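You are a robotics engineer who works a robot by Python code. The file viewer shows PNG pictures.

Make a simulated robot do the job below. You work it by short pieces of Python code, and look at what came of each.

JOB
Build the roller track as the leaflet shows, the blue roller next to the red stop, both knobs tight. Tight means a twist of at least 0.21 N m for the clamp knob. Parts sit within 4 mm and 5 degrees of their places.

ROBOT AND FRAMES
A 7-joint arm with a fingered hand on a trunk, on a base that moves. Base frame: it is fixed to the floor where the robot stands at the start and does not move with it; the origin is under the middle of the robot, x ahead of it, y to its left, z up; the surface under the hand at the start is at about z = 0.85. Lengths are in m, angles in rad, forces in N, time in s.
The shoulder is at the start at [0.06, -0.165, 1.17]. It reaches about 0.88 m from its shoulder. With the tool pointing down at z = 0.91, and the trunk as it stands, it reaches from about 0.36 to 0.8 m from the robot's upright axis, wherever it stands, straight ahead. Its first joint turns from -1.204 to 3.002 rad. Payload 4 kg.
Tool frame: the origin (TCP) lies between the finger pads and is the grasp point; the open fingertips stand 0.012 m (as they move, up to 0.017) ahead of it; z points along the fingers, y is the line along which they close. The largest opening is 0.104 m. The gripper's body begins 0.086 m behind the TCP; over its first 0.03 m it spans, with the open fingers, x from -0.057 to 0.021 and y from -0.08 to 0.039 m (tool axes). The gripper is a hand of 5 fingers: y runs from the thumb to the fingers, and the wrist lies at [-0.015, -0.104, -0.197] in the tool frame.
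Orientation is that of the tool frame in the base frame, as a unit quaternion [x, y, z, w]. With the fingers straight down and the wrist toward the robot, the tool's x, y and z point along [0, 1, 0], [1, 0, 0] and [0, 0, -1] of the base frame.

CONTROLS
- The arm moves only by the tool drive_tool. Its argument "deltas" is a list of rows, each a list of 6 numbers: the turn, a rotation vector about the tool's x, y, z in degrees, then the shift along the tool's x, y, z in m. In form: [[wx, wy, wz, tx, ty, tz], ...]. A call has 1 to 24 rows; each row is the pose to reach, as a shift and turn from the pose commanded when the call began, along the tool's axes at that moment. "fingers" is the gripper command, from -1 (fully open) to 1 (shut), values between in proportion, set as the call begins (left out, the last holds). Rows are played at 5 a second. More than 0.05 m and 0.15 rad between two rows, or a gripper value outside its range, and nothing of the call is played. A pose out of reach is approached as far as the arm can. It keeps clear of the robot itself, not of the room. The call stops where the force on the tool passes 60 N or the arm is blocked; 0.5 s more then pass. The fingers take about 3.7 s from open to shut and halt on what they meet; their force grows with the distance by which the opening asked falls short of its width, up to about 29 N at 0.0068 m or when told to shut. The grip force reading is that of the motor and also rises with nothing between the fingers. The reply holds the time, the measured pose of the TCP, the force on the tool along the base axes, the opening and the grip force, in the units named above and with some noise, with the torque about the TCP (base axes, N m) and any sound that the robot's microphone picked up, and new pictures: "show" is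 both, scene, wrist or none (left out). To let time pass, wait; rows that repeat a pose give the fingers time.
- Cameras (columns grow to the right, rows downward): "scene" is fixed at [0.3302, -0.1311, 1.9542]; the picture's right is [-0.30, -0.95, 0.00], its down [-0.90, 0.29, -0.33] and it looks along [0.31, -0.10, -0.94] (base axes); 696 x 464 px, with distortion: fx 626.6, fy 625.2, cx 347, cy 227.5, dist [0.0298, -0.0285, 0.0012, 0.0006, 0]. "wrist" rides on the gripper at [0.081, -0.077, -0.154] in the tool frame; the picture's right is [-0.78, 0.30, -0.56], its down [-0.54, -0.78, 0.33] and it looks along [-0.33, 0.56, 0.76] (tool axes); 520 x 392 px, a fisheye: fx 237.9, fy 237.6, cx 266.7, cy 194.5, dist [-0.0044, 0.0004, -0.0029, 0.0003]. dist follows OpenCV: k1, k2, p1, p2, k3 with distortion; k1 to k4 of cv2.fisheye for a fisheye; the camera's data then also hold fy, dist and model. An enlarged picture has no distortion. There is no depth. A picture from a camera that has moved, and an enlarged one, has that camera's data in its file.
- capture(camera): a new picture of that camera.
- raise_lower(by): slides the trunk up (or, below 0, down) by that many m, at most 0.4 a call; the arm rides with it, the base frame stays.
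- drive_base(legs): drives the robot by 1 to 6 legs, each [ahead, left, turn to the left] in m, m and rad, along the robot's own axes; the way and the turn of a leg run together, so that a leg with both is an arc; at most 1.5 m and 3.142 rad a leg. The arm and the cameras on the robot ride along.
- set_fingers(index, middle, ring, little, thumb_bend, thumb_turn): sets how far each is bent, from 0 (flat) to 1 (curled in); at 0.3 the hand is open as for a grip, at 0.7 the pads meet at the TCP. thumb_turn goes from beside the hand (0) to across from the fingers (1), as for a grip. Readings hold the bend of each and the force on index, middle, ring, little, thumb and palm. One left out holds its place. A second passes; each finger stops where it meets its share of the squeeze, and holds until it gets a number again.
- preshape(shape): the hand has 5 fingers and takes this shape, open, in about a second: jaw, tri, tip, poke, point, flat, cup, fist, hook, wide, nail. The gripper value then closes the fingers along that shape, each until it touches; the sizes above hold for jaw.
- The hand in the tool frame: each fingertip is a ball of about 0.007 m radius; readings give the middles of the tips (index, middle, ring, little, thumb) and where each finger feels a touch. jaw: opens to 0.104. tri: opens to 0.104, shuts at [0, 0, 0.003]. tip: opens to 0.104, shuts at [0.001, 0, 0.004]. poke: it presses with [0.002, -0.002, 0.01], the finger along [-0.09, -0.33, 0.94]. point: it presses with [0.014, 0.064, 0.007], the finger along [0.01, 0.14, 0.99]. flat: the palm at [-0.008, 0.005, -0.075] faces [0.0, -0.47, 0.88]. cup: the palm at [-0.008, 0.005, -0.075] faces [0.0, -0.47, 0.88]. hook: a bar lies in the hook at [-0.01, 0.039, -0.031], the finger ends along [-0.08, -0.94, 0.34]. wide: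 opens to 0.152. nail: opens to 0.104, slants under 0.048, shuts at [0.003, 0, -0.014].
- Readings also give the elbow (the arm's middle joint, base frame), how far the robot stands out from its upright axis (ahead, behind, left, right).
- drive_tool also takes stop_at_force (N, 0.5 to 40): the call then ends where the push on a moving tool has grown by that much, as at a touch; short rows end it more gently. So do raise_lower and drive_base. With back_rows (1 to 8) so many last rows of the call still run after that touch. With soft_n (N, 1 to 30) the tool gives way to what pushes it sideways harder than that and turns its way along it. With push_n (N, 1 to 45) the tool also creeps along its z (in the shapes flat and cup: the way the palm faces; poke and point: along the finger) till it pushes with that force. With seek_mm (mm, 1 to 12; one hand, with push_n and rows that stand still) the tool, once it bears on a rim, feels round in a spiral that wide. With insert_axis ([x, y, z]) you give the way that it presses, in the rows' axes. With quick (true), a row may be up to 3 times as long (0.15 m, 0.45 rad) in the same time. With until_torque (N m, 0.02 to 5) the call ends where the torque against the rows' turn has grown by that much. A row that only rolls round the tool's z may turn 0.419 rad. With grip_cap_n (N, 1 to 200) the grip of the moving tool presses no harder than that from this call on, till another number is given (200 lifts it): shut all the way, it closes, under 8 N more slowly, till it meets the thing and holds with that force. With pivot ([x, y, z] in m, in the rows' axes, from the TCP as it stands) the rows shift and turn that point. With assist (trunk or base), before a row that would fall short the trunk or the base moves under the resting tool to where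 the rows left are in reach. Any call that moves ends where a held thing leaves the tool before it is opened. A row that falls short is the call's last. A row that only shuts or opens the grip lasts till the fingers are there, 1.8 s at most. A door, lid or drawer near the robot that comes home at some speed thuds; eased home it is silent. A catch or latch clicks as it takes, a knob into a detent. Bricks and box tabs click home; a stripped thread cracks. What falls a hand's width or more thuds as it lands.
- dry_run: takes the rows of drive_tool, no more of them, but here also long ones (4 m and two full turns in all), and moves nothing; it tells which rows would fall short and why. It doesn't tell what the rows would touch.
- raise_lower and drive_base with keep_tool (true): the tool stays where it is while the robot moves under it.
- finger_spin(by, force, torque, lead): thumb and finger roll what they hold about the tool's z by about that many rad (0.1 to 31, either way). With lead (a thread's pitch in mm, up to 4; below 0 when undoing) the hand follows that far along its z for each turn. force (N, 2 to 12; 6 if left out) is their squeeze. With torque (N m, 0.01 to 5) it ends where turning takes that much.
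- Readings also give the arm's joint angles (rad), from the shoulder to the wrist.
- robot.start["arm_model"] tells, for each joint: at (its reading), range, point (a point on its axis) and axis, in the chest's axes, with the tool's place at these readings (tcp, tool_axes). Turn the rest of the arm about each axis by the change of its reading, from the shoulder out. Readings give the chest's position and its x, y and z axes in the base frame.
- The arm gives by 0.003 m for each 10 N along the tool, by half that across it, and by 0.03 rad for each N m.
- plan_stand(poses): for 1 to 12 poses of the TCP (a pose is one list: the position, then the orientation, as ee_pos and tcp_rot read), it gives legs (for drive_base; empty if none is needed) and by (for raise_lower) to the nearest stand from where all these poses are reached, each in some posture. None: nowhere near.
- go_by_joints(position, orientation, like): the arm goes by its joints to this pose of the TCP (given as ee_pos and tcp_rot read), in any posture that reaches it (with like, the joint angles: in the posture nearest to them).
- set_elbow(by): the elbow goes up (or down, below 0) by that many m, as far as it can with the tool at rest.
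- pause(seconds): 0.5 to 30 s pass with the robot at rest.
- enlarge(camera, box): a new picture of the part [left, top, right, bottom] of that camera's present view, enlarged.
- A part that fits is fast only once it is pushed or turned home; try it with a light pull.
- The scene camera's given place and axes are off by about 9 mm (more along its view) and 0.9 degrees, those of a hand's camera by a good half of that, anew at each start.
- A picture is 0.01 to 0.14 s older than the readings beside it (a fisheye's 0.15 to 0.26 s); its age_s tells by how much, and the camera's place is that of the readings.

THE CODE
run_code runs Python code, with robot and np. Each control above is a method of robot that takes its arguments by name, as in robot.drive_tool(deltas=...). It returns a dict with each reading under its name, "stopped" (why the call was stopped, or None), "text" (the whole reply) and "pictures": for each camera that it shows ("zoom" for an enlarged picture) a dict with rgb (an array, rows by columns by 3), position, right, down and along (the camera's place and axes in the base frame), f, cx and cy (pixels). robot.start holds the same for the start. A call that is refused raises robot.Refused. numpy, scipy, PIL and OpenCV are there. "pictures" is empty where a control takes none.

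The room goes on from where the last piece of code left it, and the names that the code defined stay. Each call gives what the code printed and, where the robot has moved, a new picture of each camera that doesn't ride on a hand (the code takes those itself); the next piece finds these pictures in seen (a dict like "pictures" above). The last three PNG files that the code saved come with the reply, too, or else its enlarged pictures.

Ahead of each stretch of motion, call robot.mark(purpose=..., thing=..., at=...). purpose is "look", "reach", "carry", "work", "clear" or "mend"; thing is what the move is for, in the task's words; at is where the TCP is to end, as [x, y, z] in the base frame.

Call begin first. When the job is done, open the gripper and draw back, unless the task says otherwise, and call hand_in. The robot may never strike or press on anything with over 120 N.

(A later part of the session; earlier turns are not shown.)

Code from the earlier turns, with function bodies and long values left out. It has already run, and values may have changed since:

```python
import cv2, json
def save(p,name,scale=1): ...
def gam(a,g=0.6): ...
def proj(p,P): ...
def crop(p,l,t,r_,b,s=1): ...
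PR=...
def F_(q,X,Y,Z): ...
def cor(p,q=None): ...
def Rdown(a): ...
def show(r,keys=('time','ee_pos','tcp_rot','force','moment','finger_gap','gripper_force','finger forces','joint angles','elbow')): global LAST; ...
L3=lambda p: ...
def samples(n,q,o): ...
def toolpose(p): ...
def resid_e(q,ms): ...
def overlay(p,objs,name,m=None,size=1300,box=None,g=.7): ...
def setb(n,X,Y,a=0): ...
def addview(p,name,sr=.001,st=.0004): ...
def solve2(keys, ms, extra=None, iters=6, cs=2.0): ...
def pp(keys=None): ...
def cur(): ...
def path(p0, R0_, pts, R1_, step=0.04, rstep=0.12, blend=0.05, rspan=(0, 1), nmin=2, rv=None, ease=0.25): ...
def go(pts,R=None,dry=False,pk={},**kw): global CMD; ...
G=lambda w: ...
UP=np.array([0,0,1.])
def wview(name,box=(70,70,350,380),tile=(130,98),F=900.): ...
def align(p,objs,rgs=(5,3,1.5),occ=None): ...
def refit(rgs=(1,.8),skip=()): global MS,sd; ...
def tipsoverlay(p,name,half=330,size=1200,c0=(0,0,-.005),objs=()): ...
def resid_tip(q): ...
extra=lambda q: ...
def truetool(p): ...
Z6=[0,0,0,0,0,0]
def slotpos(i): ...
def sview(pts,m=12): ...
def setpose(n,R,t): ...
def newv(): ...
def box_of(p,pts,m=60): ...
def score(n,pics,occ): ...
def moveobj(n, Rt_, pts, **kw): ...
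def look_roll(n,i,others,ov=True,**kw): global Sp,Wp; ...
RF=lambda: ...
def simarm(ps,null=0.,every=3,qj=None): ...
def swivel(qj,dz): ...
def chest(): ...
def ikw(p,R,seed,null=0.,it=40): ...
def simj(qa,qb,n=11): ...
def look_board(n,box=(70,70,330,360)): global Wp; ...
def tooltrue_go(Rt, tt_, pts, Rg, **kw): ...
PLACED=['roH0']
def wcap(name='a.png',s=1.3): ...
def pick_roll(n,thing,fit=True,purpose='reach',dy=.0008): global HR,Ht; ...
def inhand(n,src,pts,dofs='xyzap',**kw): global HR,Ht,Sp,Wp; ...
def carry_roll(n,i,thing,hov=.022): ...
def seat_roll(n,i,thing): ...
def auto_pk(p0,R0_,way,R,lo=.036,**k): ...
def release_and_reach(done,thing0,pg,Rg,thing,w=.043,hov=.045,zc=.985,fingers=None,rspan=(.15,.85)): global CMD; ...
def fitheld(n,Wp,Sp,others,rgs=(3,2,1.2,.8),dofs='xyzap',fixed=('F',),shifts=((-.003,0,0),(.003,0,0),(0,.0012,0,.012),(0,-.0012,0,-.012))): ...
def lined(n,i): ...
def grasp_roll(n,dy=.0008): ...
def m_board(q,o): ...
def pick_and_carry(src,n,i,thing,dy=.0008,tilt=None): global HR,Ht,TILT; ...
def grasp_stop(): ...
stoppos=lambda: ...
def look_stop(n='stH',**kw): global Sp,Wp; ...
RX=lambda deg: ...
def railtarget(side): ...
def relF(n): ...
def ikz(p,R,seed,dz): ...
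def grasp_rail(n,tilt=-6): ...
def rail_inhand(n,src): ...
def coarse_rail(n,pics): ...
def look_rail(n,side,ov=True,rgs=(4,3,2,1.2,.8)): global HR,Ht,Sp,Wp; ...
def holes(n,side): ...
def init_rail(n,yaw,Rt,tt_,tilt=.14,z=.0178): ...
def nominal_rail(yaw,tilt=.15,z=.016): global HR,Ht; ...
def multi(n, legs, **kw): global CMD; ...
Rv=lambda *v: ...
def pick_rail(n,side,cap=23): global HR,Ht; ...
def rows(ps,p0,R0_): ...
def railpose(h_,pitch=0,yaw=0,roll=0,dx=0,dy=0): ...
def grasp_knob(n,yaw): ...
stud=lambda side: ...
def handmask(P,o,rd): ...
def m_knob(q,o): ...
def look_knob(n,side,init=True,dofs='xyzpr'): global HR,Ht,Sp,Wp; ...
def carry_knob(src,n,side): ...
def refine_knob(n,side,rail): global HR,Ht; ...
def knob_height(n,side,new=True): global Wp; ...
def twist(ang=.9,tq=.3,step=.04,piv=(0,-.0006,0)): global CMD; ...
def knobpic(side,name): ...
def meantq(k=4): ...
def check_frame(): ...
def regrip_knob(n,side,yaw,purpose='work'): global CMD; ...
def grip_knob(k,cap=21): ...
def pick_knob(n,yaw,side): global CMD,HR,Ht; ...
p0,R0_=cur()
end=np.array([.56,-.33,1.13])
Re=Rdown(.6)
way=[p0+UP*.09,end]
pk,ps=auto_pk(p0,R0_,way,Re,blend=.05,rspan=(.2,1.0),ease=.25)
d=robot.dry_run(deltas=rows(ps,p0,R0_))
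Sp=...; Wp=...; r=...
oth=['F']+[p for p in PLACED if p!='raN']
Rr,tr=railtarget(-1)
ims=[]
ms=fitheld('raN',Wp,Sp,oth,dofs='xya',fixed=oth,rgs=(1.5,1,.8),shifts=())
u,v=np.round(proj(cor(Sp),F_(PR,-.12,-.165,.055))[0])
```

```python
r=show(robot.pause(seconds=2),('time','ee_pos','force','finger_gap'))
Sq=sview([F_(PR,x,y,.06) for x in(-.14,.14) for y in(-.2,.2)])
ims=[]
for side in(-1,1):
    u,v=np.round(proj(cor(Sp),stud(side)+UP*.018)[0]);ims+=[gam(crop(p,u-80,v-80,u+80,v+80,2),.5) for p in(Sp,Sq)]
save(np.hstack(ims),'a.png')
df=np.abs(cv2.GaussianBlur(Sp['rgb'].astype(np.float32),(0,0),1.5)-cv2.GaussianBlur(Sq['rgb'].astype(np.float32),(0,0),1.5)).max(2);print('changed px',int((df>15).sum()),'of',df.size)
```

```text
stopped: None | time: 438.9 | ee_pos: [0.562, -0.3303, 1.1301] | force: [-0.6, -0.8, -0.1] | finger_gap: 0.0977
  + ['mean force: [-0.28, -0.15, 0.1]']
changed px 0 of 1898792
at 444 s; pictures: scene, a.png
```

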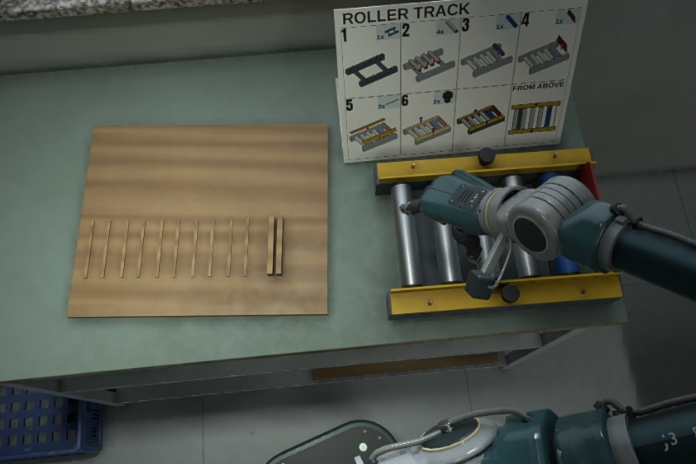

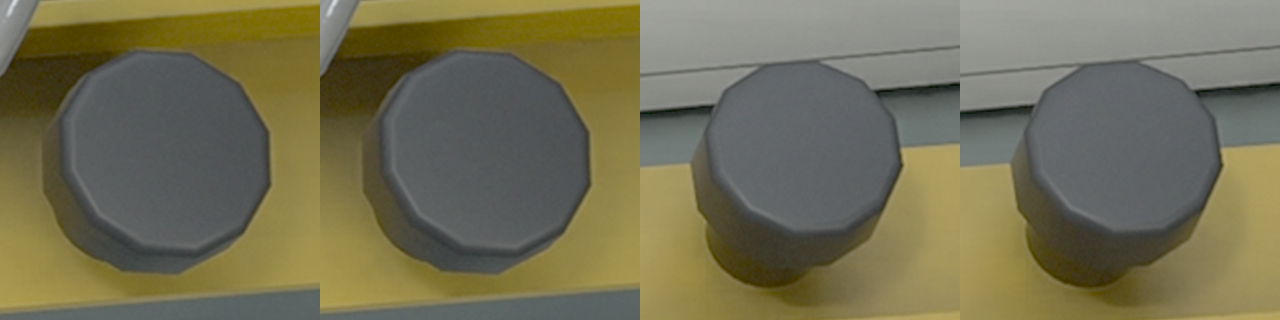

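Request:
hand_in()

```text
Handed in.
```

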